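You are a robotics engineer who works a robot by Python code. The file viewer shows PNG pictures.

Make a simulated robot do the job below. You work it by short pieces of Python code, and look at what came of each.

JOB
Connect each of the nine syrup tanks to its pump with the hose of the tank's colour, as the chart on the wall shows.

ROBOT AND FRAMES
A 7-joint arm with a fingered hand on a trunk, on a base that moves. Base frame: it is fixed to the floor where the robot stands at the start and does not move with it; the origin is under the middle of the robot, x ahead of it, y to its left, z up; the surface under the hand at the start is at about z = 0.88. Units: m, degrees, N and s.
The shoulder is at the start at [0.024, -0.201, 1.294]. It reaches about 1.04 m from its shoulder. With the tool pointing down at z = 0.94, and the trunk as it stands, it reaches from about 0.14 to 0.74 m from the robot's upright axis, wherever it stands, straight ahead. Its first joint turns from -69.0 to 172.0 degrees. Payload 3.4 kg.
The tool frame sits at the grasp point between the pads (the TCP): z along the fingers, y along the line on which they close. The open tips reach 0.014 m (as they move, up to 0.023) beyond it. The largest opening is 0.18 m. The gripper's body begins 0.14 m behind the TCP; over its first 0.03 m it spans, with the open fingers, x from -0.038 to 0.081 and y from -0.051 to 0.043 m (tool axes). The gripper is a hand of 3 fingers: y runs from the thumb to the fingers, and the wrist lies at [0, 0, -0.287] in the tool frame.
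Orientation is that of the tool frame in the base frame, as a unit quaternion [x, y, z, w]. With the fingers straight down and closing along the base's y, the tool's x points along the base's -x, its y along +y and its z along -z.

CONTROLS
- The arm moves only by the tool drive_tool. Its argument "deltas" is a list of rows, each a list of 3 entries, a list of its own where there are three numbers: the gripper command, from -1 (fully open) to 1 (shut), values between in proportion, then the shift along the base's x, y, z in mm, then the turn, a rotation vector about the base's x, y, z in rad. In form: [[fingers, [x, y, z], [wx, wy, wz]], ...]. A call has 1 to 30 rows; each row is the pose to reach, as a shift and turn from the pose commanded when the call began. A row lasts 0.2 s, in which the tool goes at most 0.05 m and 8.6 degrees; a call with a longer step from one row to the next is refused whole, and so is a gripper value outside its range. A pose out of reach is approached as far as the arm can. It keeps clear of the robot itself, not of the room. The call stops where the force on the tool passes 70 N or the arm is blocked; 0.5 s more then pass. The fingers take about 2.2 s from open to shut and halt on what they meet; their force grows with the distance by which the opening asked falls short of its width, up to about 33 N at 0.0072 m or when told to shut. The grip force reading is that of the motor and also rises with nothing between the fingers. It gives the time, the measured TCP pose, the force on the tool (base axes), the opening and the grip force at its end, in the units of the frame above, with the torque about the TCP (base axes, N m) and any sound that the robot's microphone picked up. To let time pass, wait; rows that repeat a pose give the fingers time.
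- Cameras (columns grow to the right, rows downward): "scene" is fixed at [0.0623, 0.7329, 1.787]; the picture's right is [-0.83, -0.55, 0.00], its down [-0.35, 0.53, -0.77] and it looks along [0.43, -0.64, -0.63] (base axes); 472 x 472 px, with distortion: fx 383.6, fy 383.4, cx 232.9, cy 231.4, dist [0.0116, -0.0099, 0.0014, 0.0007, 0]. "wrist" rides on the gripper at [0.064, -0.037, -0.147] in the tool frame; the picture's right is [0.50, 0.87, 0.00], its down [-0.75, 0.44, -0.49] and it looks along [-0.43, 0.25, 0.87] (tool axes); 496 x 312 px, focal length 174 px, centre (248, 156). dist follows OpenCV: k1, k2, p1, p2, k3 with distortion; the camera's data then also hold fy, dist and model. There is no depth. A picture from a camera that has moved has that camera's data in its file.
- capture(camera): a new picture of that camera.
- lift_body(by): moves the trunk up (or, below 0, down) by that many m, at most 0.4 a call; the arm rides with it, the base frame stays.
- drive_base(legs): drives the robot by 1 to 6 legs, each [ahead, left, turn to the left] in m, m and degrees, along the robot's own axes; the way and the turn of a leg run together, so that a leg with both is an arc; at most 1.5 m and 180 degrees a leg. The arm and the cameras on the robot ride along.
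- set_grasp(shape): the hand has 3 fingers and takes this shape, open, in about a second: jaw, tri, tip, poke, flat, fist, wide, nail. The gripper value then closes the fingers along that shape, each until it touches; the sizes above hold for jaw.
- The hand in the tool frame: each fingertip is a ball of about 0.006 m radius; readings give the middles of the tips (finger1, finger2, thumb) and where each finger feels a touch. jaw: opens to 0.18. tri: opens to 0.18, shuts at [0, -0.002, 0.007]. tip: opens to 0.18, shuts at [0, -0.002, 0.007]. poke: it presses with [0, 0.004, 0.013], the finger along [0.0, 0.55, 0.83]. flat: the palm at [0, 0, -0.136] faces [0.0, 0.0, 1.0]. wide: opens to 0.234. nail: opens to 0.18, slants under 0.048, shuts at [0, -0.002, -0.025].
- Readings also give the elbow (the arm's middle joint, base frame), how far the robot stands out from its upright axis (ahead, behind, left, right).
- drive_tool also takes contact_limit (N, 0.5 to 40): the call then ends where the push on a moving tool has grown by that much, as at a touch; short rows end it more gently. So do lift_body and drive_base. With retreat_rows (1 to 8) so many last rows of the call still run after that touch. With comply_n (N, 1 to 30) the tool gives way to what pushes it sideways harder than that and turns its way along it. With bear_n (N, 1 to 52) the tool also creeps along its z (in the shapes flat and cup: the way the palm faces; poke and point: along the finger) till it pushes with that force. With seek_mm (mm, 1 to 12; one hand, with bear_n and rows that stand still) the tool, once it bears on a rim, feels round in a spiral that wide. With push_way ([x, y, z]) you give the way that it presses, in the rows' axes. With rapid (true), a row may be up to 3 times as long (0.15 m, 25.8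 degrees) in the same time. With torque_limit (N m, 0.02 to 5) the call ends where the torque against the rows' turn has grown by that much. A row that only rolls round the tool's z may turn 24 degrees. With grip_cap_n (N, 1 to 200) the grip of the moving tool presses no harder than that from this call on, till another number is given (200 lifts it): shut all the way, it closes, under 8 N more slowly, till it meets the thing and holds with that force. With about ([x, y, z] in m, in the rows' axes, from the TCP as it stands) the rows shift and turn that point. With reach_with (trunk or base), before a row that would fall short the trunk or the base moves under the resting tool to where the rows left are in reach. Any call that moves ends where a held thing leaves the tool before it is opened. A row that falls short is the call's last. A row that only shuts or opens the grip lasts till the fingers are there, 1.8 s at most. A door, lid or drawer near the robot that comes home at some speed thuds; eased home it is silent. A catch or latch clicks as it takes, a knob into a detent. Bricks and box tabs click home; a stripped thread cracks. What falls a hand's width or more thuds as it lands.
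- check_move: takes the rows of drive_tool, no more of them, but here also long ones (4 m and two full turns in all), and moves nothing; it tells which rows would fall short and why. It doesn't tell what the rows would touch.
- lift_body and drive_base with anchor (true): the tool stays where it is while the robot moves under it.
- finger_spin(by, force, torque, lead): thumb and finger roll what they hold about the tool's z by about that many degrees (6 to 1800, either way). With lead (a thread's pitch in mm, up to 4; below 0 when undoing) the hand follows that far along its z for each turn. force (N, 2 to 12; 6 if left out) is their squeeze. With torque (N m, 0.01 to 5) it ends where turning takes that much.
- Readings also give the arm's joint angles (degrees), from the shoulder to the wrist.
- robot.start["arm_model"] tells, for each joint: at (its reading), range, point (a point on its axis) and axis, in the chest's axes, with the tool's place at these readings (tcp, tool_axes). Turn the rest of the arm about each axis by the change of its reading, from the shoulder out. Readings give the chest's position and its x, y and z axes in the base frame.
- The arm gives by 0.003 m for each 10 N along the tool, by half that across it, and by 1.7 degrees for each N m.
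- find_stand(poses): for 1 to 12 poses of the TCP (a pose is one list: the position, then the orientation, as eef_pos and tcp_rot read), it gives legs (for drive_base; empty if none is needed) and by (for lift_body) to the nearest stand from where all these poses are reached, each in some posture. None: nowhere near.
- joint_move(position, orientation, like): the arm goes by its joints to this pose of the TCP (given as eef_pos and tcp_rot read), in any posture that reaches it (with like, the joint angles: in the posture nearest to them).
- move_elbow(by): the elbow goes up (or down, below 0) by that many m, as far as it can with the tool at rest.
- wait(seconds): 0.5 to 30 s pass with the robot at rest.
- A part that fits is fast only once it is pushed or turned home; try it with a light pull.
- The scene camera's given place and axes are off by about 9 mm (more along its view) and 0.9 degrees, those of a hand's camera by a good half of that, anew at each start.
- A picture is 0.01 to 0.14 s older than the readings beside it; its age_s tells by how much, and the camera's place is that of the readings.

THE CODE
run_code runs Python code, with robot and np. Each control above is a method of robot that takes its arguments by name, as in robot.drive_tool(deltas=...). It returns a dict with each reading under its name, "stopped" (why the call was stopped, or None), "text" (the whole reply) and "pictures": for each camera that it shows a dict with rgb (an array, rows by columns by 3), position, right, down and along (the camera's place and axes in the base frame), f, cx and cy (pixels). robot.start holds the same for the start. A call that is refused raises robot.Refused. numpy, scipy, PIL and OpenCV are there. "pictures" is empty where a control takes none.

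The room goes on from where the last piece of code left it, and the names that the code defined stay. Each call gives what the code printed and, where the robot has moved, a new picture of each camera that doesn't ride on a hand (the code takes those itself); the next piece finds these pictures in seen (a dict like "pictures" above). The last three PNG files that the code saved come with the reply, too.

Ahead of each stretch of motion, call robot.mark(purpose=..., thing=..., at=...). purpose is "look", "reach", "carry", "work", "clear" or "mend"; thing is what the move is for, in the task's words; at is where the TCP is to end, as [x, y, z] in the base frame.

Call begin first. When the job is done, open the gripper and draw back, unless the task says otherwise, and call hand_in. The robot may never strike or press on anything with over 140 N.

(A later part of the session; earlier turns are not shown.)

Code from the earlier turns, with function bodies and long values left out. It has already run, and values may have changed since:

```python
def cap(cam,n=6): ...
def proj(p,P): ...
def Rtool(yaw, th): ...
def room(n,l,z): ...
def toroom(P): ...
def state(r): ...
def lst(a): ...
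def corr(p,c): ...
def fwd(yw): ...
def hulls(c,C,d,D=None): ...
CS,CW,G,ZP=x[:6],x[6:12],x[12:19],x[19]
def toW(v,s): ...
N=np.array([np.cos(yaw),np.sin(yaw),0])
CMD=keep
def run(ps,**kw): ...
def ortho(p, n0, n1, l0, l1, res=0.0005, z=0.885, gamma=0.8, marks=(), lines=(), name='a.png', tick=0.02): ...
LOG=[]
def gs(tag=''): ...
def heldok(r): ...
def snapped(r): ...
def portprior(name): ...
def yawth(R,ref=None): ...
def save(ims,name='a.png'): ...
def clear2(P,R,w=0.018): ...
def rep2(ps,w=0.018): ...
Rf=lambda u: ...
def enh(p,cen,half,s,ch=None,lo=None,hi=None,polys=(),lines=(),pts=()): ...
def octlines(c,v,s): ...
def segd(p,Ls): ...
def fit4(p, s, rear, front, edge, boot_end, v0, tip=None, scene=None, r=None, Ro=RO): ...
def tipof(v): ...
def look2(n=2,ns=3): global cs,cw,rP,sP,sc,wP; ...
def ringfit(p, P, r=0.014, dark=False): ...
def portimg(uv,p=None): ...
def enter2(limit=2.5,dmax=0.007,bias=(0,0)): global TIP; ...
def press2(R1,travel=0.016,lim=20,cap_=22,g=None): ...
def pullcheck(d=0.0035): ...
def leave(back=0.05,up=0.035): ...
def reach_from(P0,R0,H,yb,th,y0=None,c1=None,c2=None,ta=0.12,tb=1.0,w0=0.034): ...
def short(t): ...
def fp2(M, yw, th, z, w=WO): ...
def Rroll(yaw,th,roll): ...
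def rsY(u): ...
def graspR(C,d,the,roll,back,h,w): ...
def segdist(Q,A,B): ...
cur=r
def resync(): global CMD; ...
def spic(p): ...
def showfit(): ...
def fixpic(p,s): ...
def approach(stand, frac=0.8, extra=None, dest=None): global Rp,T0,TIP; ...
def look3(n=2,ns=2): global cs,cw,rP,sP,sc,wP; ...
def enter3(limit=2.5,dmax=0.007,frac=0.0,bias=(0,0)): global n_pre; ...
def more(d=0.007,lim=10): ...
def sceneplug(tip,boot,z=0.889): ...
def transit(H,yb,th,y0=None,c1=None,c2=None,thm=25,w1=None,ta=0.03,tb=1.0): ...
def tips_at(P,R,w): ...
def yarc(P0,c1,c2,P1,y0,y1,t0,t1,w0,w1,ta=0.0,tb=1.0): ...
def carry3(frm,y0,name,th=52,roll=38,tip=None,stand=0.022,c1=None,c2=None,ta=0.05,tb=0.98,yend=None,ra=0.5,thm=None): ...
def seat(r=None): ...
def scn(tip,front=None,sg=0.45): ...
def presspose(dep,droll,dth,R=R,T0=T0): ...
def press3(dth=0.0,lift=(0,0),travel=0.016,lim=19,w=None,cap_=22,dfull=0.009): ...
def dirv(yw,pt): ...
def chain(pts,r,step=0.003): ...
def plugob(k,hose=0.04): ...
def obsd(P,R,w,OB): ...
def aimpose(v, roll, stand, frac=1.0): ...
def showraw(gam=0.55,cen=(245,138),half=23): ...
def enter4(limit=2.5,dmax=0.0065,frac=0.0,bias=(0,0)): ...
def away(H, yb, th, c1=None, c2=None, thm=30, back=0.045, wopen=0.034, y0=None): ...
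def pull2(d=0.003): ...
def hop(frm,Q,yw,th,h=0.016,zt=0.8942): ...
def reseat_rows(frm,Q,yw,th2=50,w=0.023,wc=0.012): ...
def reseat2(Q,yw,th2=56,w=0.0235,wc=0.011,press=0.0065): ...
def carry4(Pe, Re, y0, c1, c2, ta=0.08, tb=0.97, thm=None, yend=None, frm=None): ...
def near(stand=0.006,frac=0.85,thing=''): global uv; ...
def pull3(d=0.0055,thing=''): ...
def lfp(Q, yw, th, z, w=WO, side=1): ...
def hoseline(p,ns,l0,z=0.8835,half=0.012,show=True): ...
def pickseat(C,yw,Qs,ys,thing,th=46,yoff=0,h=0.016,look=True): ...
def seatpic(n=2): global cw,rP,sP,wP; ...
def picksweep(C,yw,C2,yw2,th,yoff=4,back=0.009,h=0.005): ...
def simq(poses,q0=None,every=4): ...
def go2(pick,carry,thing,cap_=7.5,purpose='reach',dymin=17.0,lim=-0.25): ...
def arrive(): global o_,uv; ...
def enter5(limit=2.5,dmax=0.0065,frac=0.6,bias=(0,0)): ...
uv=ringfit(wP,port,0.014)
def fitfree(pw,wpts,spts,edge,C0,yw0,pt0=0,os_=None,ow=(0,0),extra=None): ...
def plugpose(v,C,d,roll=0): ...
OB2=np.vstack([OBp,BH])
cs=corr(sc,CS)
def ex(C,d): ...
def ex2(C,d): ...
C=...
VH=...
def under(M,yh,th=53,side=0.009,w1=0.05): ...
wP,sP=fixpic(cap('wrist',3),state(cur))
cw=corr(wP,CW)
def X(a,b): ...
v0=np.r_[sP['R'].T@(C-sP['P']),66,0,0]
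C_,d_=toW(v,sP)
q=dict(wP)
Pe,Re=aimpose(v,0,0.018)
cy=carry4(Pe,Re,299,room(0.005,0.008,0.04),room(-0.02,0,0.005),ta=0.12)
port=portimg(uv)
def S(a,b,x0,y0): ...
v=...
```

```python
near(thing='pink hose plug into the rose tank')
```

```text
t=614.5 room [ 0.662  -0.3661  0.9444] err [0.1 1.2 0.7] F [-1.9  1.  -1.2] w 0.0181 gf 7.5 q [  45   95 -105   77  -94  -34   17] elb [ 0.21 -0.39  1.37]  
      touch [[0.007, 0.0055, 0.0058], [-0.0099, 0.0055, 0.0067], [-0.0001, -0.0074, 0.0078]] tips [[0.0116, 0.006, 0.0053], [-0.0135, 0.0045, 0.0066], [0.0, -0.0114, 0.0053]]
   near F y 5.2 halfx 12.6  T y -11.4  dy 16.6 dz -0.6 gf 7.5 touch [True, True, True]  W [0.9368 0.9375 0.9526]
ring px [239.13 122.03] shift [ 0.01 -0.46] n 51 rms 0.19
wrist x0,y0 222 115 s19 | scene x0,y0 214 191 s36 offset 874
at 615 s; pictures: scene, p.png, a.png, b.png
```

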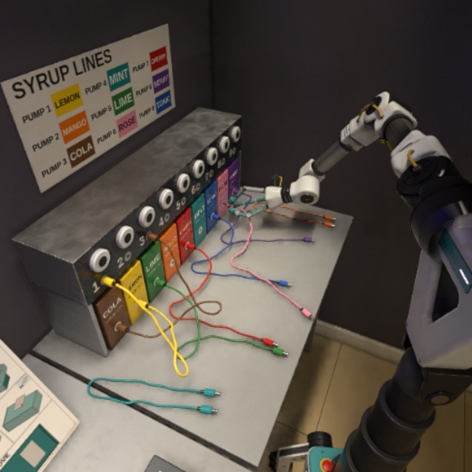

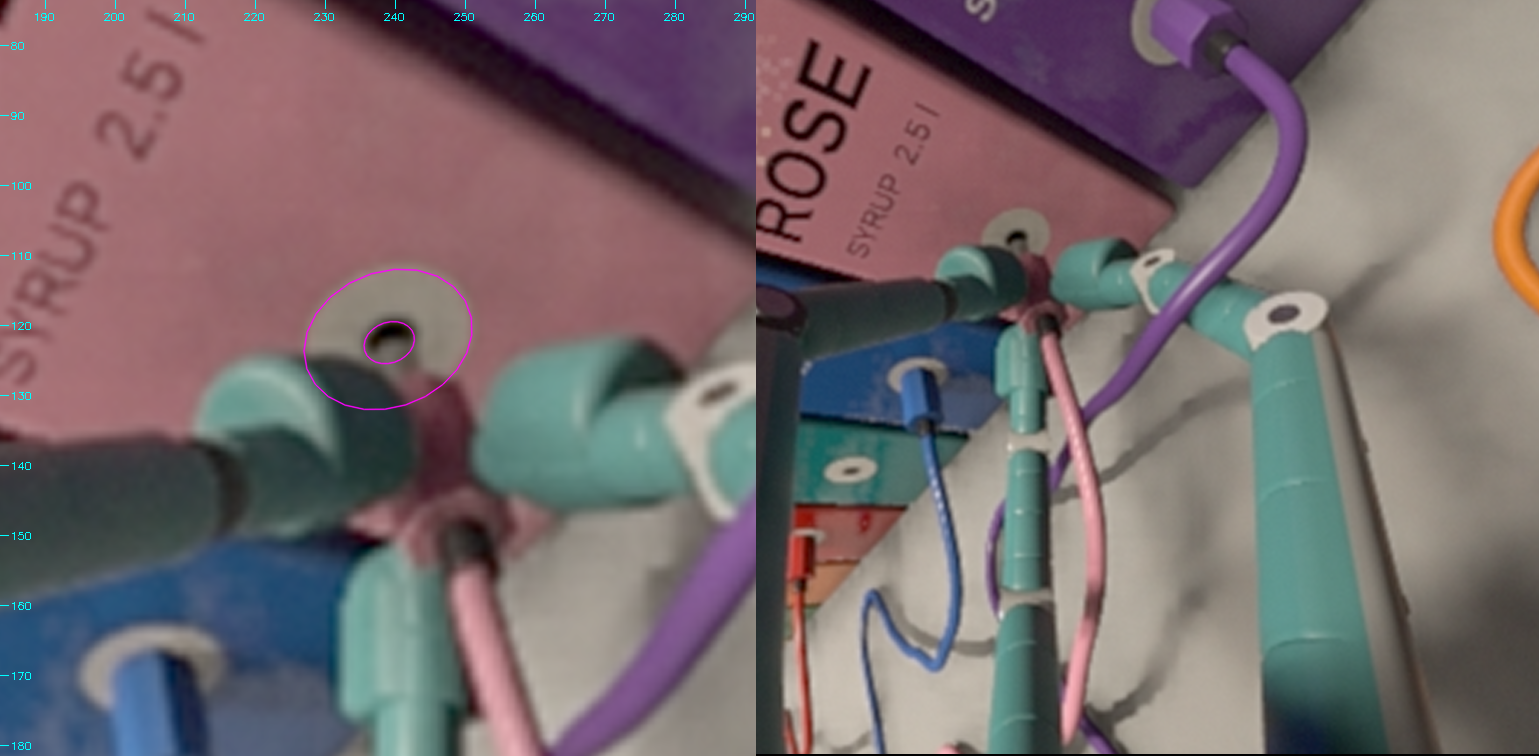

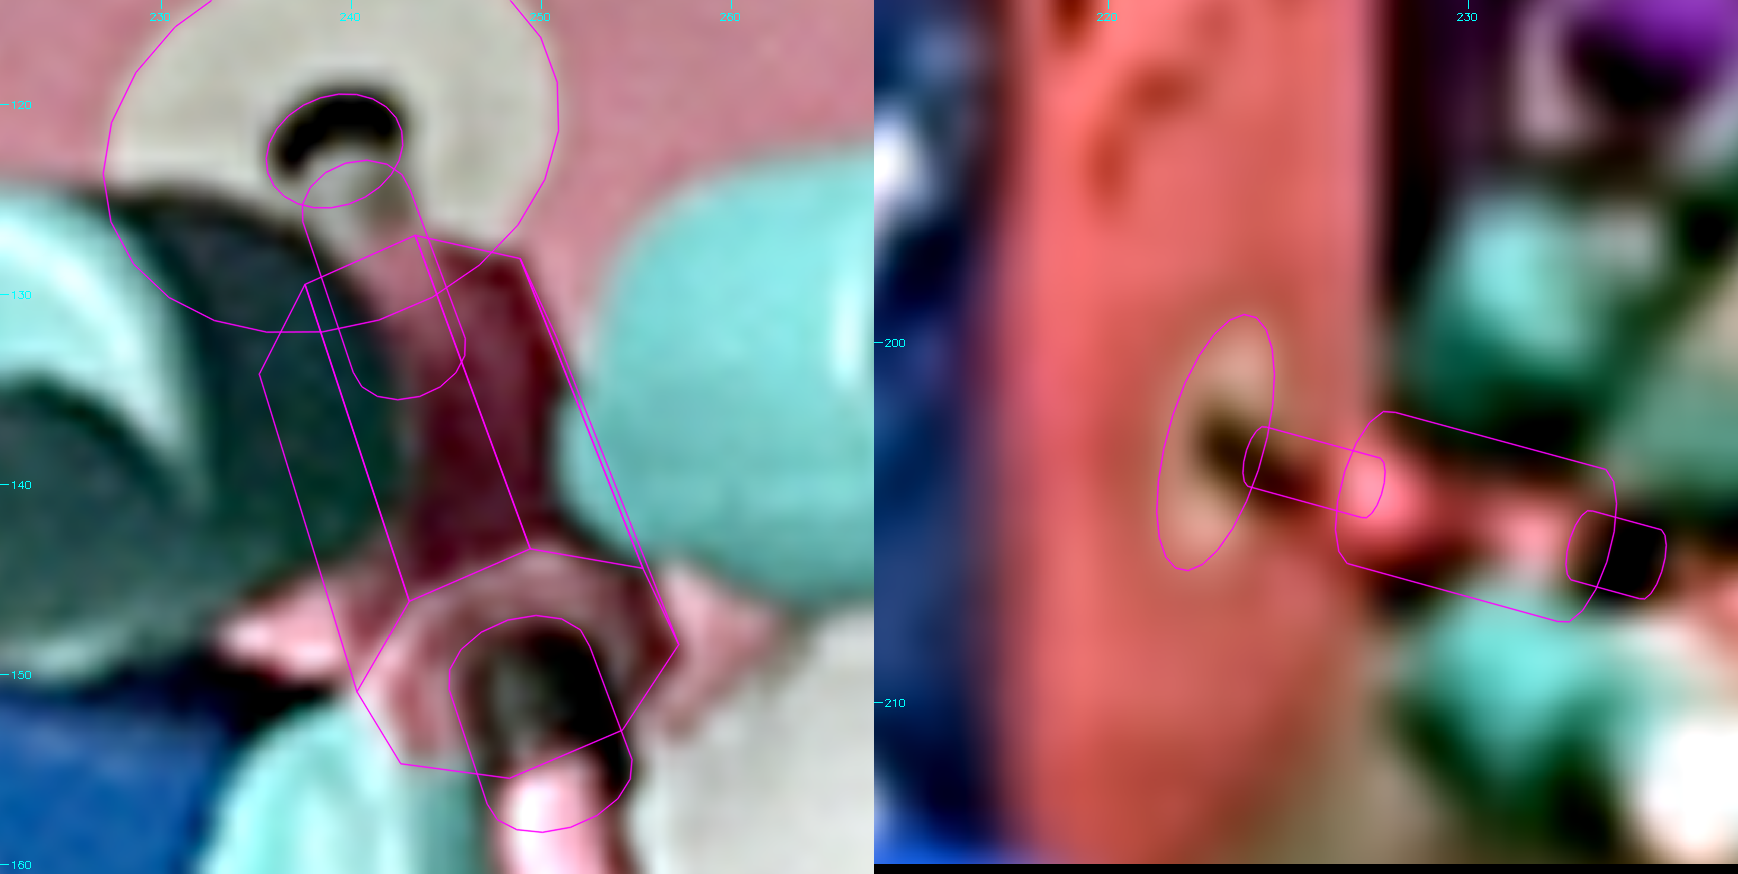

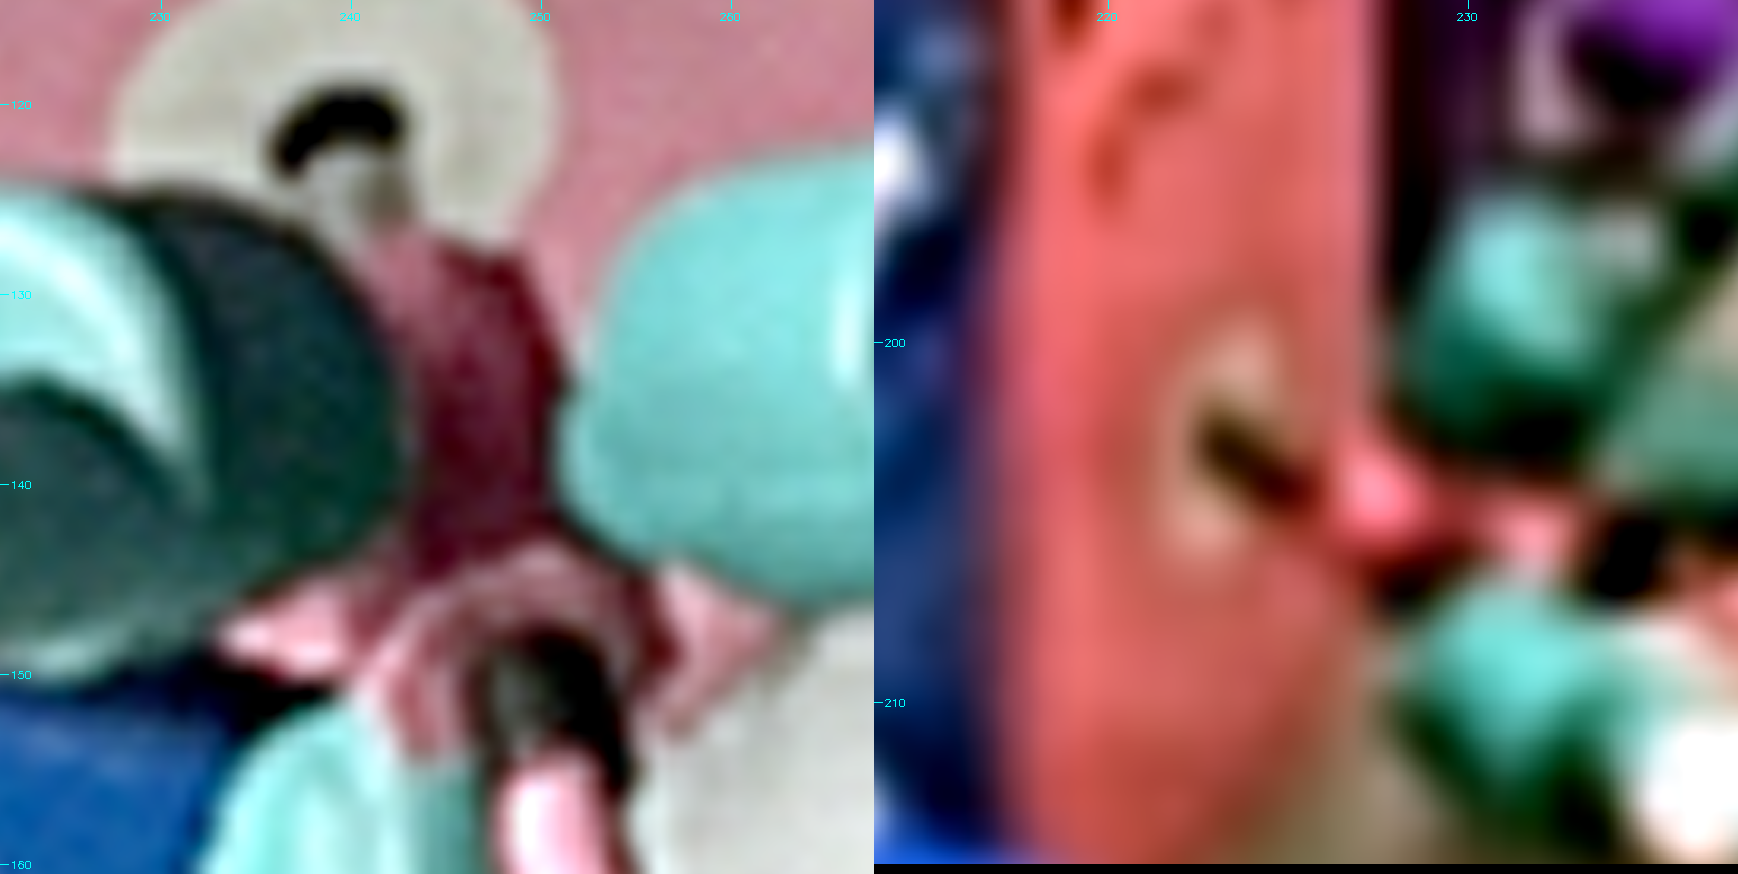

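```python
port=portimg(uv);o_=np.array((223.0,202.8))-proj(cs,port)[0]
v=fit4(wP,sP,{},{},[X(*e) for e in[(420,232),(470,245),(517,256),(548,330),(378,720),(415,762),(450,766),(681,650),(660,590)]],X(555,785),v,tip=X(355,203),scene=scn(S(1250,462,214,191),sg=0.6))
robot.mark(purpose='work',thing='pink hose plug into the rose tank',at=lst(CMD['P']+0.019*N))
dep=enter4(frac=0.5)
if dep>2.8:
    r=press3(dth=0,lift=(0,0),travel=0.021,lim=21,w=0.011)
look3(1,2)
```

```text
v [  -0.0009   -0.0011    0.0121   66.1966    8.6916 -183.3168] sd [0.5 0.3 1.1 1.  0.9 6.3] 
res [ 0.2  0.1  0.2 -0.5  0.1 -0.  -0.2  0.4  0.4  0.6 -0.3 -0.1 -0.2 -0.   0.  -0.  -0.3  0.3  0.7]
along [-7.3 -9.3 -2.1] above [-3.8 -3.  12.1] side [ 12.5 -12.6  -0. ] tip px [240.2 125.1] dir [ 1.    -0.014 -0.004] tip rel [-4.4  0.8 -0.7]
t=616.3 room [ 0.6688 -0.3681  0.9444] err [-0.8 -0.1  0.3] F [ 0.4  0.8 -0.8] w 0.0181 gf 7.6 q [  46   94 -104   76  -96  -34   19] elb [ 0.21 -0.39  1.37] STOP stopped in row 5: the force on the tool changed by as much as was asked; th 
      touch [[0.0071, 0.0052, 0.0067], [-0.01, 0.0047, 0.0061], [-0.0006, -0.0068, 0.0068]] tips [[0.0111, 0.0075, 0.0064], [-0.0135, 0.0045, 0.0066], [0.0, -0.0096, 0.0046]]
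in [ 2.7 -1.1 -0.6]
   entered F y 6.0 halfx 12.3  T y -9.6  dy 15.6 dz -1.9 gf 7.6 touch [True, True, True]  W [0.9349 0.9376 0.9513]
at 616 s; pictures: scene, p.png, a.png
```

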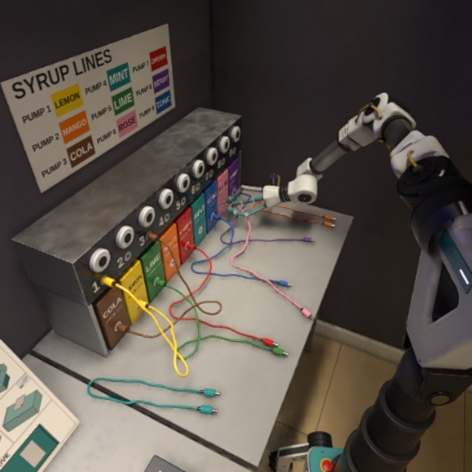

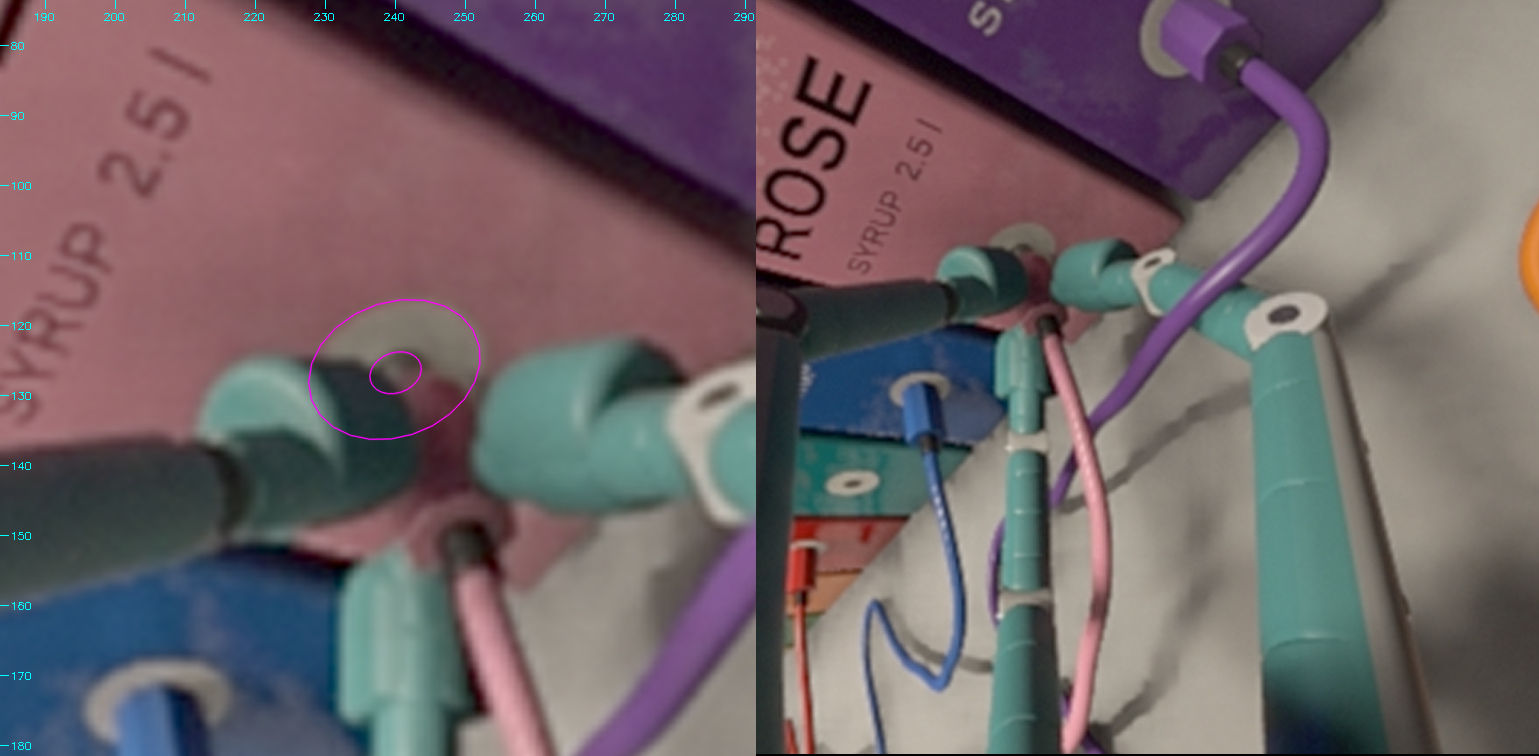

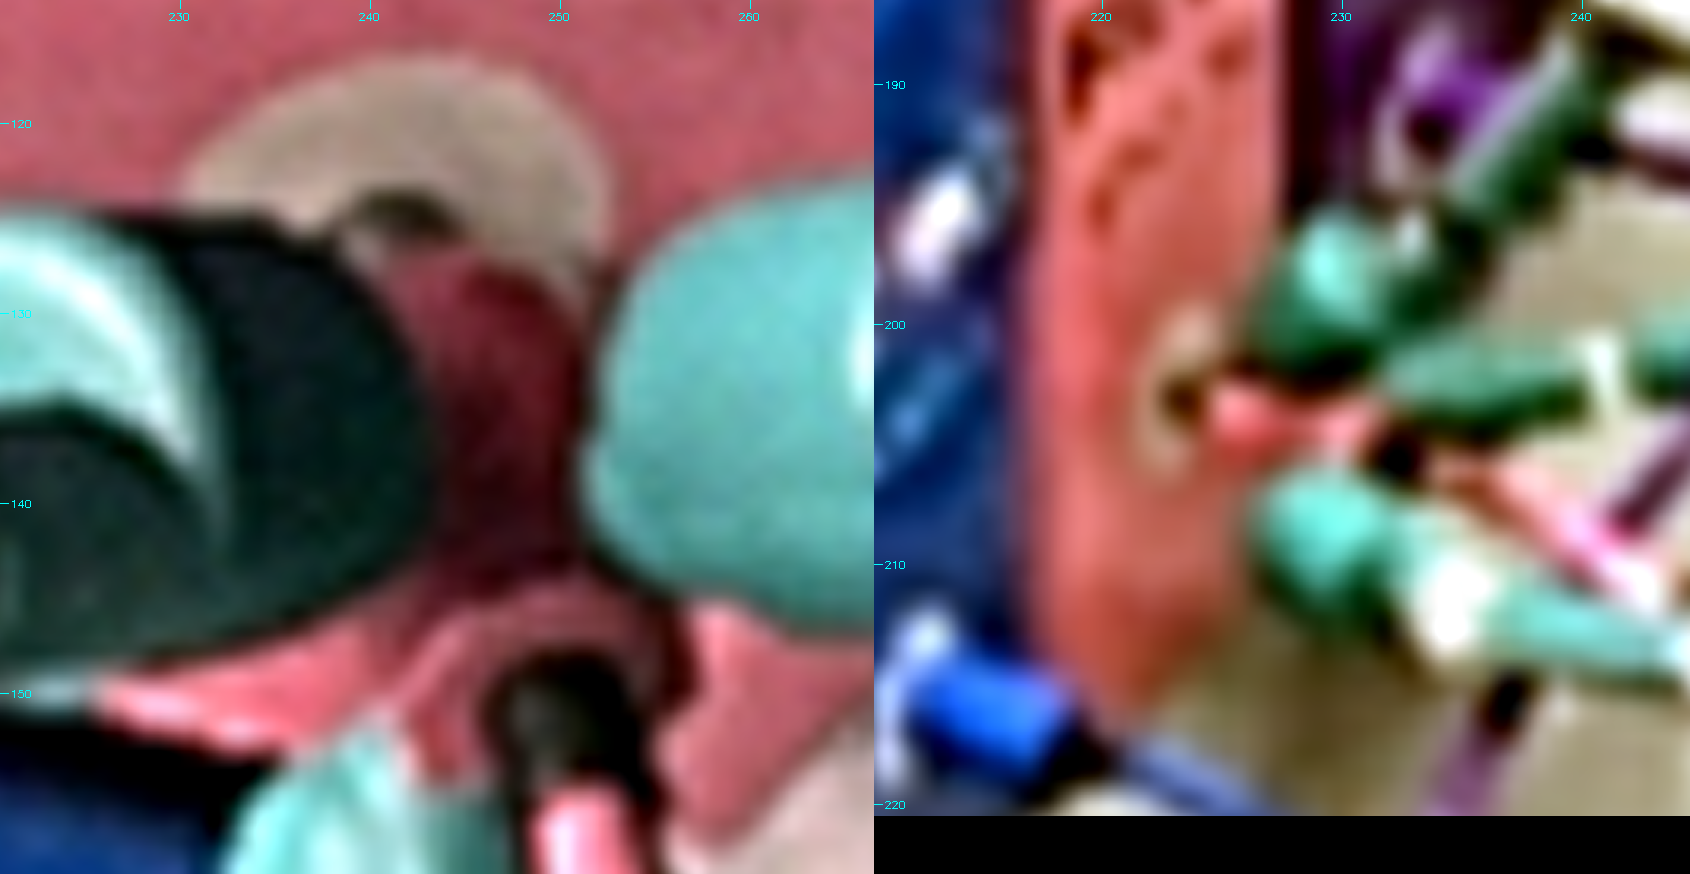

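```python
r=press3(dth=0,lift=(0.0005,0.0003),travel=0.022,lim=21,w=0.011)
sn=snapped(r)
if not sn and heldok(r):
    r=more();sn=snapped(r);print(r.get('heard'))
if sn: pull3(thing='pink plug in the rose tank');gs('pulled')
look3(1,2)
```

```text
clear [[0.0135, 0.1324], [0.0112, 0.1315], [0.0082, 0.1304], [0.0052, 0.1294], [0.0022, 0.1286]]
t=617.6 room [ 0.6724 -0.367   0.9447] err [-0.2  2.8 -0.7] F [-1.7  0.9  0.3] w 0.0117 gf 0.1 q [  46   94 -104   75  -97  -33   20] elb [ 0.22 -0.39  1.37] STOP stopped in row 4: the held thing left the tool; the commanded pose is now t 
fingers went [3.6 1.2 0.3] None
   pressed F y 8.0 halfx 15.9  T y -11.3  dy 19.3 dz -1.4 gf 0.1 touch []  W [0.9295 0.9377 0.9518]
at 618 s; pictures: scene, p.png, a.png
```

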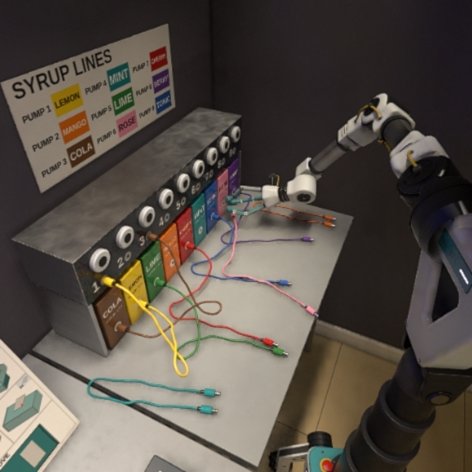

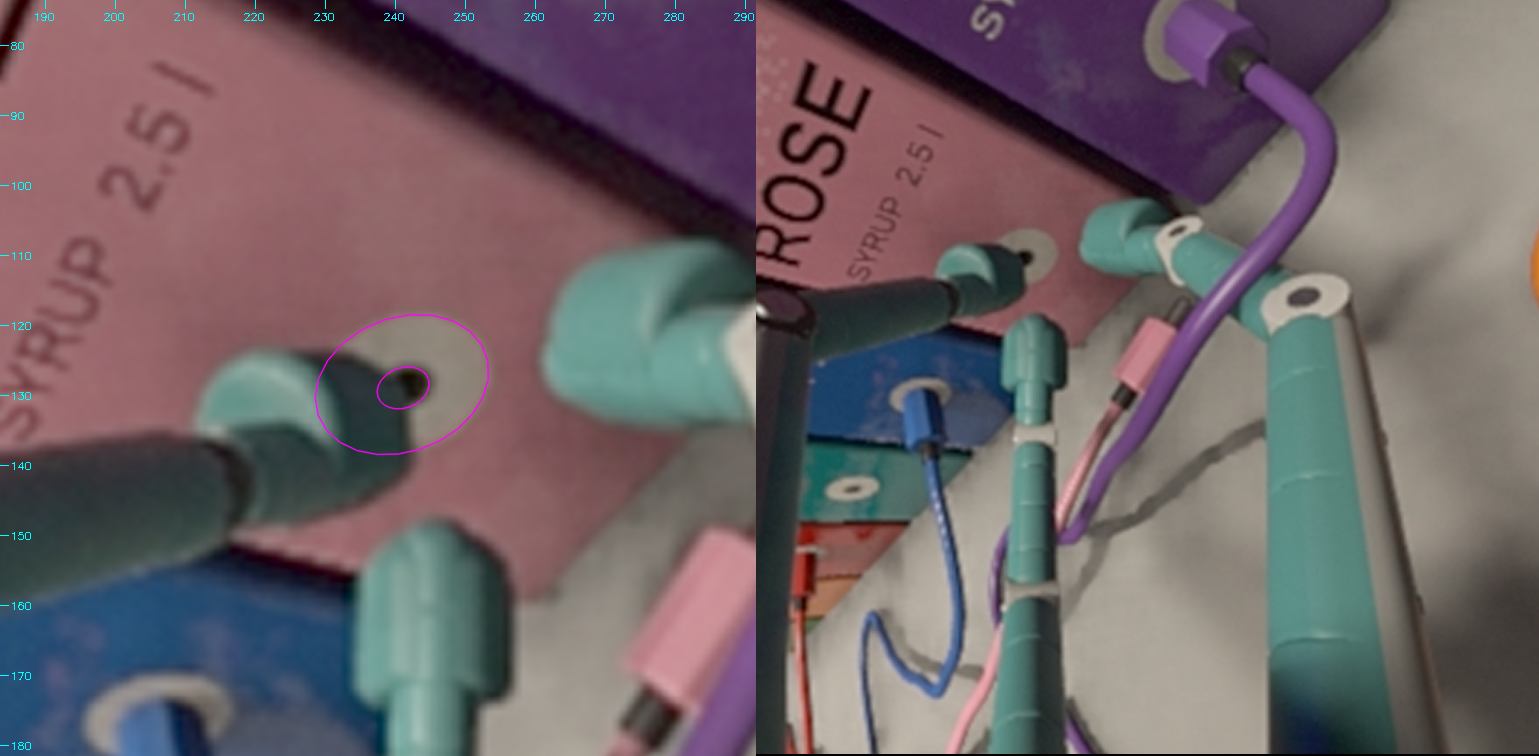

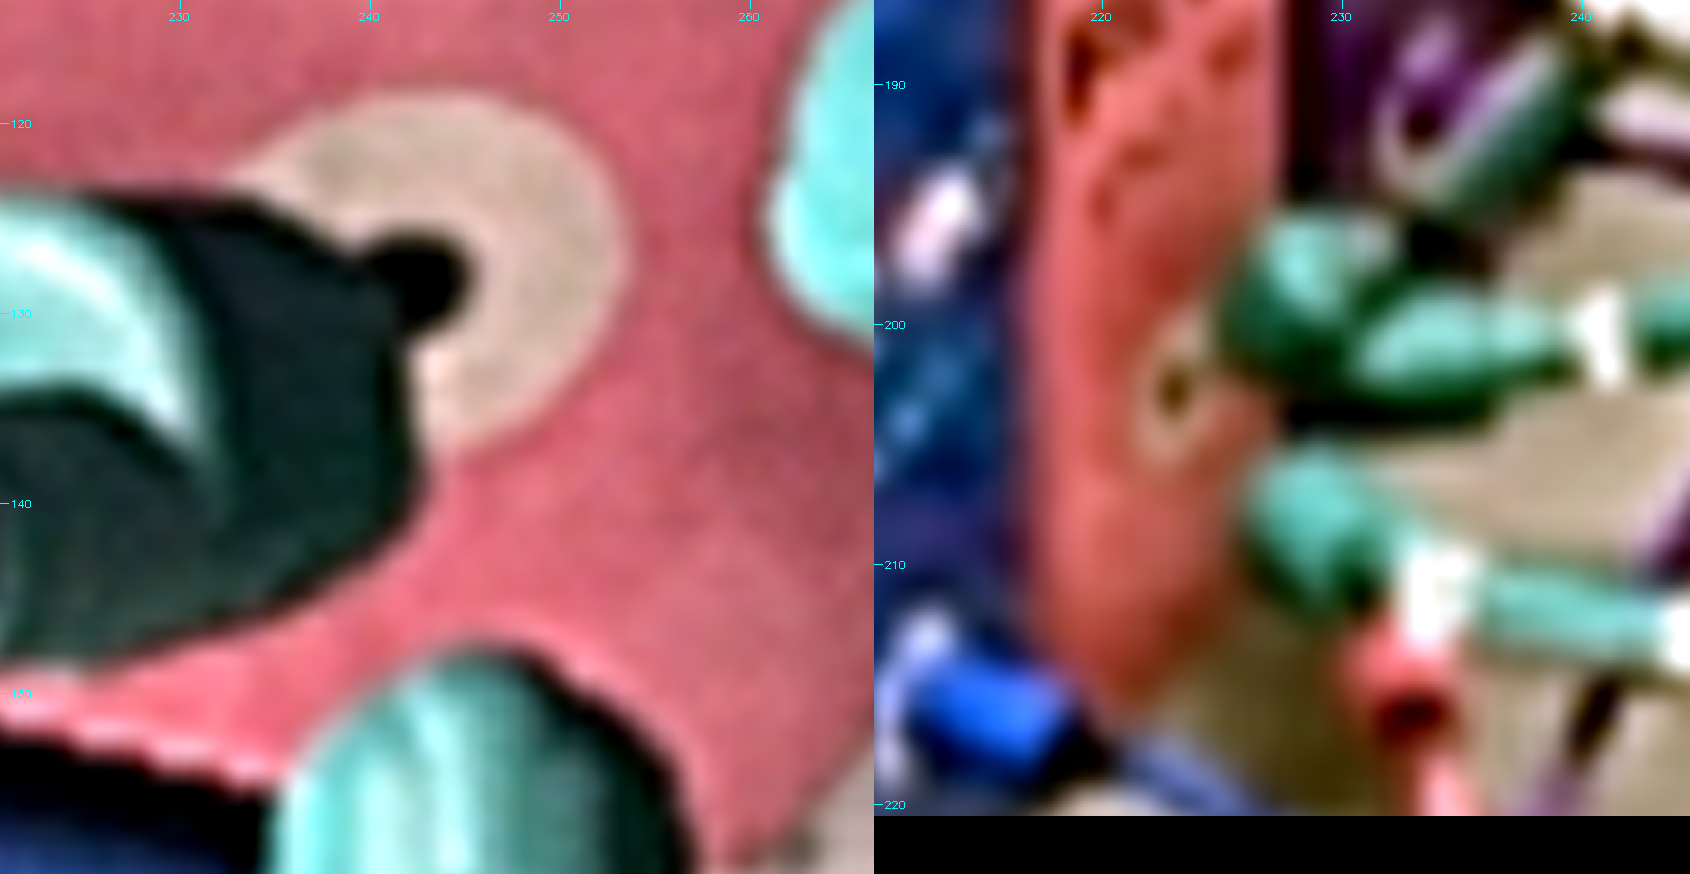

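```python
print(cur['text'])
wA=cap('wrist',4);scA=sc=cap('scene',4);cs=csA=corr(sc,CS);cA=corr(wA,CW)
q=dict(wA);q['rgb']=255*(wA['rgb']/255)**0.6
save([enh(q,(284,162),30,14),enh(sc,(234,216),14,30)],'a.png')
o=ortho(wA,0.48,0.71,-0.52,-0.2,res=0.0004,z=0.885,name='o.png')
```

```text
time: 617.6
eef_pos: [0.7204, -0.2604, 0.9447]
tcp_rot: [0.674, -0.499, 0.324, -0.438]
ft_force: [-1.8, 0.6, 0.3]
moment: [0.02, -0.01, -0.12]
gripper_width: 0.0117
grip_force: 0.1
shape: tri
fingertips: [[0.0224, 0.0118, 0.0108], [-0.0094, 0.0042, 0.0078], [-0.0005, -0.0113, 0.0079]]
joint angles: [45.5, 93.6, -103.5, 75.1, -96.7, -33.2, 20.0]
elbow: [0.2751, -0.3514, 1.3681]
joints allow a turn about the tool's z of: [150.0, -190.0]
trunk travel left (down, up): [-0.482, 0.06]
robot x, y, heading: [-0.0387, 0.1469, 30.2]
stands out: [0.474, 0.285, 0.269, 0.786]
chest position: [-0.0323, 0.1403, 1.376]
chest axes: [[0.8651, 0.5017, -0.0026], [-0.5016, 0.865, 0.007], [0.0058, -0.0048, 1.0]]
stopped in row 4: the held thing left the tool; the commanded pose is now the measured one
at 618 s; pictures: a.png, o.png
```

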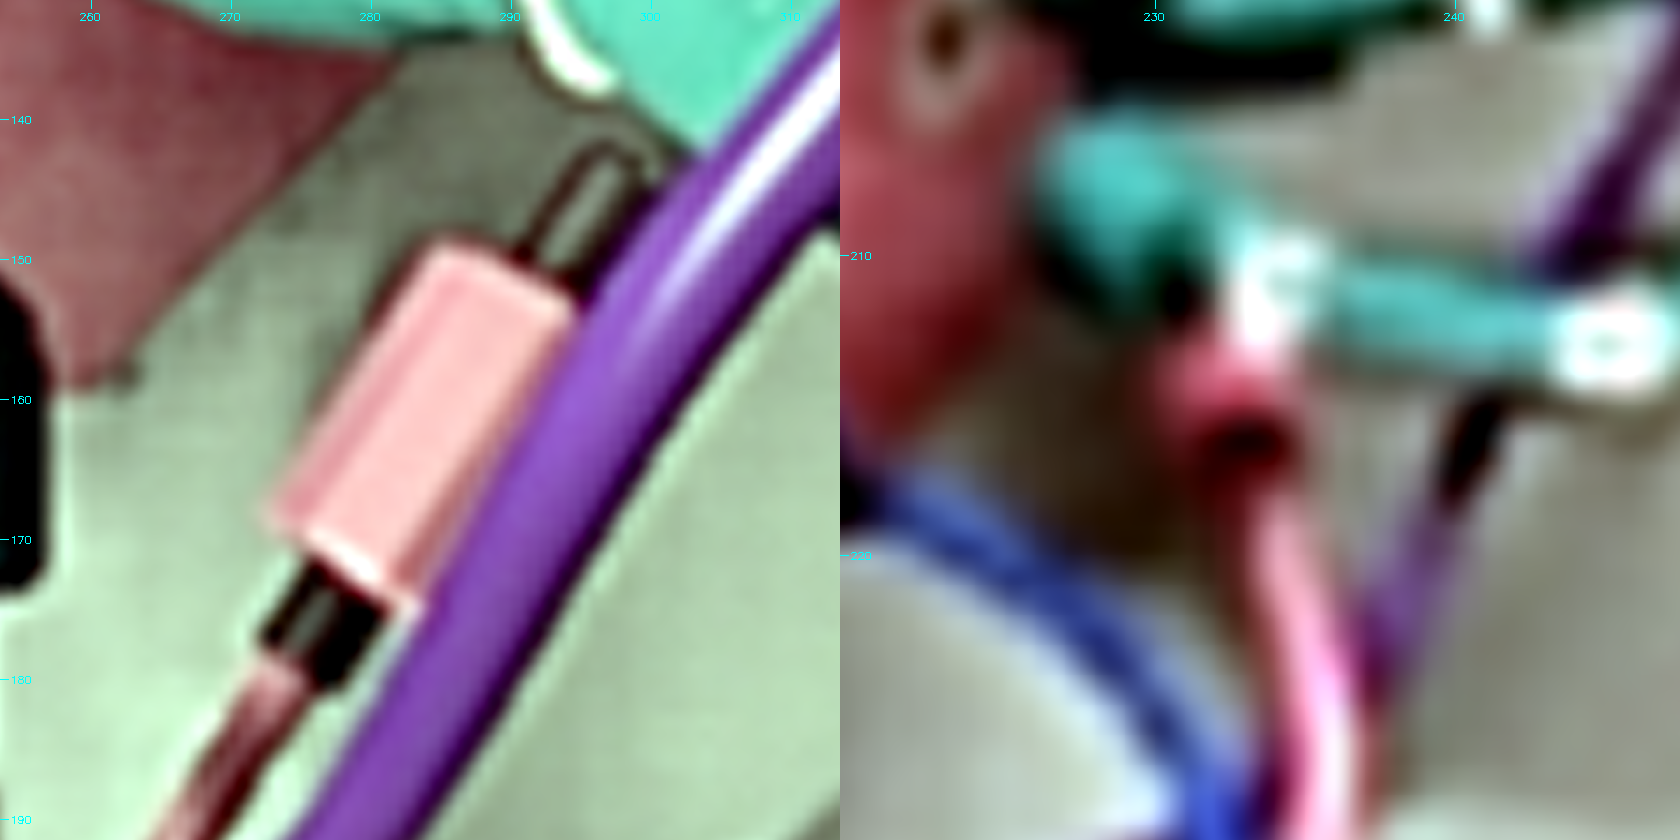

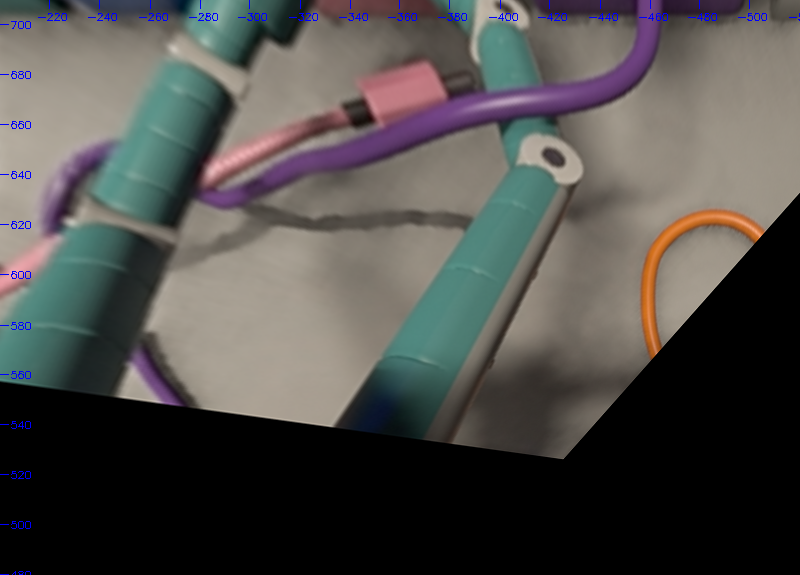

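```python
for i,(tag,r_) in enumerate(LOG):
    if tag in('entered','pressed','more','pulled','carried','near') or 'press' in tag:
        t=np.array(r_['fingertips'])*1e3;s=state(r_);F=toroom(np.array(r_['ft_force']))
        print('%6.1f %-8s P %s w %.1f Fy %.1f hx %.1f Ty %.1f dz %.1f gf %.1f F %s th %.0f %s | %s'%(r_['time'],tag,toroom(s['P']).round(4),r_['gripper_width']*1e3,t[:2,1].mean(),(t[0,0]-t[1,0])/2,t[2,1],t[2,2]-t[:2,2].mean(),r_['grip_force'],F.round(1),yawth(s['R'],370)[1],r_.get('heard',''),str(r_['stopped'])[:60]))
```

```text
168.9 carried  P [ 0.6474 -0.4527  0.9487] w 20.8 Fy 5.6 hx 12.4 Ty -10.3 dz -1.3 gf 6.5 F [ 0.4 -0.1  0. ] th 62  | None
 172.6 entered  P [ 0.6882 -0.4537  0.945 ] w 20.0 Fy 4.1 hx 11.4 Ty -9.8 dz -1.0 gf 6.4 F [-1.6 -0.9 -0.3] th 56  | stopped in row 5: the force on the tool changed by as much a
 174.6 pressed  P [ 0.6941 -0.4537  0.948 ] w 4.4 Fy 5.7 hx 6.7 Ty -0.5 dz -2.6 gf 0.2 F [-17.8   2.1   5.6] th 56  | None
 194.1 carried  P [ 0.6507 -0.4534  0.9475] w 12.0 Fy 4.5 hx 11.8 Ty -5.9 dz -1.6 gf 6.8 F [0.1 0.1 0.5] th 59  | None
 213.5 carried  P [ 0.6444 -0.4548  0.9467] w 20.0 Fy 5.7 hx 12.2 Ty -11.6 dz -0.7 gf 7.7 F [ 0.3  0.2 -0.3] th 52  | None
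 217.5 entered  P [ 0.6707 -0.4541  0.9478] w 19.6 Fy 4.7 hx 12.5 Ty -11.0 dz 0.0 gf 7.3 F [-0.1  0.7 -0.2] th 53  | stopped in row 6: the force on the tool changed by as much a
 219.5 pressed  P [ 0.6802 -0.4553  0.9505] w 18.3 Fy 6.7 hx 11.7 Ty -3.0 dz -4.0 gf 21.5 F [-12.6   0.5   5.4] th 53  | None
 221.1 pressed  P [ 0.6893 -0.4583  0.9529] w 13.8 Fy -2.6 hx 8.1 Ty -1.0 dz -2.2 gf 8.0 F [ 0.  -3.8  9.3] th 53 snap | stopped in row 4: the force on the tool changed by as much a
 246.5 carried  P [0.6496 0.1752 0.9467] w 20.4 Fy 5.3 hx 12.2 Ty -10.9 dz -1.0 gf 7.7 F [-0.8  0.   0.9] th 52  | None
 249.2 entered  P [0.6715 0.1739 0.9465] w 19.6 Fy 5.2 hx 12.0 Ty -10.5 dz -2.0 gf 7.2 F [-1.8 -0.2 -0.1] th 56  | stopped in row 4: the force on the tool changed by as much a
 251.5 entered  P [0.6728 0.1725 0.9482] w 20.6 Fy 4.7 hx 12.5 Ty -10.5 dz -1.1 gf 7.5 F [-1.1  0.5 -0.2] th 56  | stopped in row 4: the force on the tool changed by as much a
 252.8 pressed  P [0.6732 0.1748 0.9484] w 20.0 Fy 4.0 hx 11.9 Ty -6.8 dz -2.3 gf 15.0 F [-1.8  1.1  1.1] th 56  | stopped in row 4: the force on the tool changed by as much a
 271.4 pressed  P [0.6942 0.1849 0.9426] w 6.4 Fy 3.9 hx 1.7 Ty -7.5 dz 0.7 gf 24.2 F [-4.2  7.5  1.6] th 70  | None
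 336.4 pulled   P [ 0.598  -0.0346  0.9178] w 0.3 Fy 4.6 hx 2.5 Ty -7.2 dz 0.6 gf 9.6 F [-0.9  0.5 -0.4] th 0  | None
 359.1 carried  P [0.6551 0.1723 0.947 ] w 19.7 Fy 5.3 hx 11.4 Ty -15.1 dz 0.1 gf 7.2 F [-0.1  0.6 -0.8] th 51  | None
 366.9 near     P [0.6645 0.1725 0.9428] w 21.3 Fy 4.8 hx 11.2 Ty -15.1 dz 0.9 gf 7.9 F [-0.7 -0.7 -0.4] th 70  | None
 372.9 entered  P [0.6782 0.1706 0.9443] w 19.9 Fy 4.9 hx 10.8 Ty -15.1 dz 0.8 gf 8.0 F [-0.9 -0.7 -0.2] th 70  | stopped in row 6: the force on the tool changed by as much a
 374.9 pressed  P [0.6897 0.1732 0.9412] w 21.7 Fy 4.7 hx 10.4 Ty -12.9 dz 0.8 gf 21.9 F [-9.9 -1.3  0.8] th 75 snap | None
 398.5 carried  P [0.6436 0.266  1.1235] w 14.2 Fy 6.5 hx 12.0 Ty -14.2 dz 0.5 gf 0.1 F [-0.4  1.1  0.2] th 55  | stopped in row 18: the held thing left the tool; the command
 410.6 carried  P [0.6505 0.267  1.1247] w 18.1 Fy 7.0 hx 11.7 Ty -11.3 dz -1.3 gf 7.9 F [ 0.1  0.4 -0.2] th 66  | None
 415.1 near     P [0.6671 0.2711 1.1225] w 18.0 Fy 7.2 hx 11.2 Ty -11.7 dz 0.3 gf 8.1 F [ 0.2  0.6 -0.7] th 62  | None
 417.9 entered  P [0.6784 0.2699 1.1232] w 19.7 Fy 6.2 hx 11.8 Ty -11.7 dz 0.5 gf 8.0 F [-0.9  0.  -0.8] th 62  | stopped in row 7: the force on the tool changed by as much a
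 419.7 pressed  P [0.6879 0.2711 1.1246] w 18.6 Fy 8.7 hx 10.3 Ty -7.7 dz -1.9 gf 22.2 F [-15.3  -1.   -0.5] th 61  | None
 420.9 more     P [0.6958 0.2696 1.1278] w 18.9 Fy 5.8 hx 8.8 Ty -3.3 dz -3.8 gf 21.4 F [-11.4  -1.2   6.5] th 62 snap | None
 455.6 carried  P [0.6467 0.08   1.1268] w 20.3 Fy 6.9 hx 12.8 Ty -13.0 dz -0.6 gf 8.0 F [-0.1  0.  -0.4] th 62  | None
 457.8 near     P [0.6645 0.0774 1.125 ] w 20.6 Fy 6.4 hx 12.9 Ty -13.0 dz -0.5 gf 7.3 F [ 0.4 -0.3  0.1] th 56  | None
 462.7 entered  P [0.6723 0.0761 1.1269] w 20.7 Fy 7.0 hx 12.4 Ty -12.1 dz -0.3 gf 7.5 F [-0.1 -0.2 -0.9] th 56  | stopped in row 6: the force on the tool changed by as much a
 464.9 entered  P [0.6756 0.0741 1.1246] w 20.7 Fy 7.0 hx 12.4 Ty -12.1 dz -0.3 gf 7.6 F [-1.   0.6  0.1] th 54  | stopped in row 5: the force on the tool changed by as much a
 466.4 pressed  P [0.6792 0.0736 1.1262] w 9.4 Fy 4.6 hx 10.4 Ty -10.0 dz -2.7 gf 0.1 F [ 0.4 -0.9  0.1] th 59  | stopped in row 5: the held thing left the tool; the commande
 474.1 carried  P [0.6509 0.0791 1.1269] w 18.4 Fy 7.0 hx 11.6 Ty -12.9 dz -2.0 gf 7.5 F [ 0.9 -0.3 -0.5] th 70  | None
 475.9 near     P [0.6654 0.0805 1.1238] w 18.4 Fy 8.1 hx 11.3 Ty -13.3 dz -1.1 gf 7.6 F [ 0.7  0.3 -0.5] th 68  | None
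 480.7 entered  P [0.6751 0.0804 1.1259] w 18.0 Fy 6.9 hx 11.3 Ty -13.3 dz -0.6 gf 6.9 F [-1.7  0.9  0.2] th 68  | stopped in row 5: the force on the tool changed by as much a
 482.7 pressed  P [0.6843 0.0799 1.1256] w 20.0 Fy 7.9 hx 10.1 Ty -10.4 dz -2.5 gf 21.8 F [-15.7  -2.    1.9] th 68  | None
 484.0 more     P [0.6896 0.0804 1.1262] w 20.5 Fy 9.6 hx 10.1 Ty -8.0 dz -3.0 gf 21.8 F [-17.8  -4.2   3.4] th 68 snap | None
 485.1 pulled   P [0.6879 0.0805 1.1255] w 19.9 Fy 7.5 hx 10.2 Ty -10.2 dz -1.6 gf 22.0 F [1.1 0.4 2.1] th 68  | None
 512.5 carried  P [ 0.6477 -0.0967  0.9437] w 16.9 Fy 5.2 hx 10.8 Ty -12.1 dz -0.5 gf 7.4 F [-0.6 -0.7  0.3] th 65  | None
 514.4 near     P [ 0.6608 -0.099   0.9433] w 18.5 Fy 5.8 hx 10.1 Ty -12.1 dz -0.5 gf 8.1 F [-0.1  0.1 -0.3] th 72  | None
 516.3 entered  P [ 0.6693 -0.0997  0.9441] w 19.1 Fy 6.0 hx 10.7 Ty -12.3 dz -2.1 gf 7.1 F [ 0.3 -0.1 -0.6] th 72  | stopped in row 5: the force on the tool changed by as much a
 518.6 pressed  P [ 0.6833 -0.0993  0.9426] w 19.8 Fy 7.0 hx 9.7 Ty -8.2 dz -2.0 gf 21.6 F [-14.6  -2.4   0. ] th 72 snap | None
 519.6 pulled   P [ 0.681  -0.1003  0.944 ] w 18.1 Fy 6.0 hx 10.2 Ty -9.5 dz -1.7 gf 22.2 F [ 5.1 -0.9 -2.2] th 72  | None
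 551.0 carried  P [ 0.6483 -0.2753  0.9476] w 20.8 Fy 6.2 hx 12.6 Ty -11.8 dz -1.6 gf 7.3 F [-0.7 -0.6 -0.8] th 50  | None
 552.9 near     P [ 0.6632 -0.2761  0.95  ] w 20.9 Fy 6.2 hx 12.6 Ty -11.8 dz -1.6 gf 7.6 F [-0.4  0.3 -0.3] th 51  | None
 557.7 entered  P [ 0.6706 -0.2763  0.9497] w 18.0 Fy 5.4 hx 12.4 Ty -9.6 dz -0.5 gf 7.3 F [-1.   0.3 -0.6] th 48  | stopped in row 5: the force on the tool changed by as much a
 559.9 pressed  P [ 0.6834 -0.2758  0.9513] w 18.1 Fy 7.2 hx 11.0 Ty -2.8 dz -3.8 gf 20.0 F [-13.1   0.8   5.1] th 48 snap | None
 561.4 pulled   P [ 0.6809 -0.2749  0.9489] w 18.3 Fy 5.1 hx 11.1 Ty -7.4 dz -0.8 gf 17.8 F [3.4 0.1 2.1] th 49  | None
 579.0 carried  P [ 0.6469 -0.3649  0.9488] w 19.5 Fy 4.3 hx 12.9 Ty -9.5 dz -2.3 gf 7.0 F [-0.1 -0.1 -0.7] th 48  | None
 582.5 entered  P [ 0.6743 -0.3654  0.9491] w 20.9 Fy 4.3 hx 12.9 Ty -8.9 dz -2.7 gf 7.5 F [-0.1 -0.3 -0.1] th 47  | stopped in row 8: the force on the tool changed by as much a
 583.8 pressed  P [ 0.6751 -0.3679  0.9508] w 15.0 Fy 7.0 hx 12.3 Ty -13.7 dz 1.0 gf 0.0 F [-0.1  1.1 -0.3] th 47  | stopped in row 3: the held thing left the tool; the commande
 597.6 carried  P [ 0.6501 -0.3661  0.9491] w 17.3 Fy 5.0 hx 12.3 Ty -8.1 dz -1.5 gf 7.6 F [ 0.1 -0.5 -0.3] th 47  | None
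 613.2 carried  P [ 0.6472 -0.3649  0.9452] w 18.1 Fy 5.2 hx 12.6 Ty -11.4 dz -0.6 gf 8.0 F [-0.4  0.6 -1.3] th 62  | None
 614.5 near     P [ 0.662  -0.3661  0.9444] w 18.1 Fy 5.2 hx 12.6 Ty -11.4 dz -0.6 gf 7.5 F [-1.9  1.  -1.2] th 66  | None
 616.3 entered  P [ 0.6688 -0.3681  0.9444] w 18.1 Fy 6.0 hx 12.3 Ty -9.6 dz -1.9 gf 7.6 F [ 0.4  0.8 -0.8] th 66  | stopped in row 5: the force on the tool changed by as much a
 617.6 pressed  P [ 0.6724 -0.367   0.9447] w 11.7 Fy 8.0 hx 15.9 Ty -11.3 dz -1.4 gf 0.1 F [-1.7  0.9  0.3] th 66  | stopped in row 4: the held thing left the tool; the commande
at 618 s; pictures: none, as the robot has not moved
```

```python
oR=np.array((223.0,202.8))-proj(cs,portprior('rose'))[0]
def X2(a,b,x0,y0,s): return (x0+a/s-0.5,y0+b/s-0.5)
E_=lambda L,x0,y0,s:[X2(a,b,x0,y0,s) for a,b in L]
C,d=fitfree(wA,{0.0259:X2(627,152,254,132,14),-0.0204:X2(290,672,254,132,14)},{-0.0204:(233.6,217.0)},E_([(430,238),(385,300),(330,400),(262,515),(290,545),(400,612),(470,238),(530,268)],254,132,14),room(0.672,-0.361,0.888),296,0,os_=oR,extra=lambda C,d:[(C[2]-0.8885)/0.001,d[2]/0.05])
yw=np.degrees(np.arctan2(d[1],d[0]))%360
def cage(C,yw,th,w,dn=0.0,zf=0.8862,thumb=None):
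    # hand across the plug, thumb on its left side; 'thumb' = thumb's centre beyond the axis
    R=Rtool(yw+90,th);rt=0.0065+w/2;u=fwd(yw+90)
    Q=C+u*(thumb-1.5*rt*np.cos(np.radians(th)))+dn*N
    return fp2(Q,yw+90,th,zf,w)
for th,w,tb in((31,0.025,0.0105),(29,0.025,0.0115),(27,0.025,0.012),(29,0.022,0.0105)):
    P,R,g=cage(C,yw,th,w,thumb=tb);T=tips_at(P,R,w);print(th,w,clear2(P,R,w).round(4),'rel',np.round([(T-C)@fwd(yw+90)*1e3,(T-C)@fwd(yw)*1e3,(T[:,2]-0.888)*1e3],1).tolist(),round(obsd(P,R,w,OB2),3),round(obsd(P,R,w,VH),3))
```

```text
C [ 0.6653 -0.3674  0.8934] yaw 298.2 pitch -3.1 d [ 0.333 -0.941 -0.054] sd [0.6 0.6 0.8 1.7 1.8] 
res [-0.9 -0.2  2.1 -4.1 -3.7  1.5  0.9  1.3  0.4  1.4  1.   0.6  2.3  2.6  4.9 -1.1] 
tip [ 0.6739 -0.3918  0.892 ]
31 0.025 [ 0.014   0.1008 -0.0008  0.1792] rel [[-13.9, -13.9, 10.5], [16.5, -16.5, -0.0], [-1.8, -1.8, 12.9]] 0.041 -0.0
29 0.025 [ 0.0119  0.0977 -0.0008  0.1824] rel [[-13.4, -13.4, 11.5], [16.5, -16.5, -0.0], [-1.8, -1.8, 12.0]] 0.039 0.001
27 0.025 [ 0.0102  0.0941 -0.0008  0.1855] rel [[-13.4, -13.4, 12.0], [16.5, -16.5, 0.0], [-1.8, -1.8, 11.1]] 0.038 0.003
29 0.022 [ 0.0128  0.098  -0.0008  0.1825] rel [[-12.5, -12.5, 10.5], [15.2, -15.2, -0.0], [-1.8, -1.8, 10.9]] 0.04 0.002
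at 618 s; pictures: a.png
```

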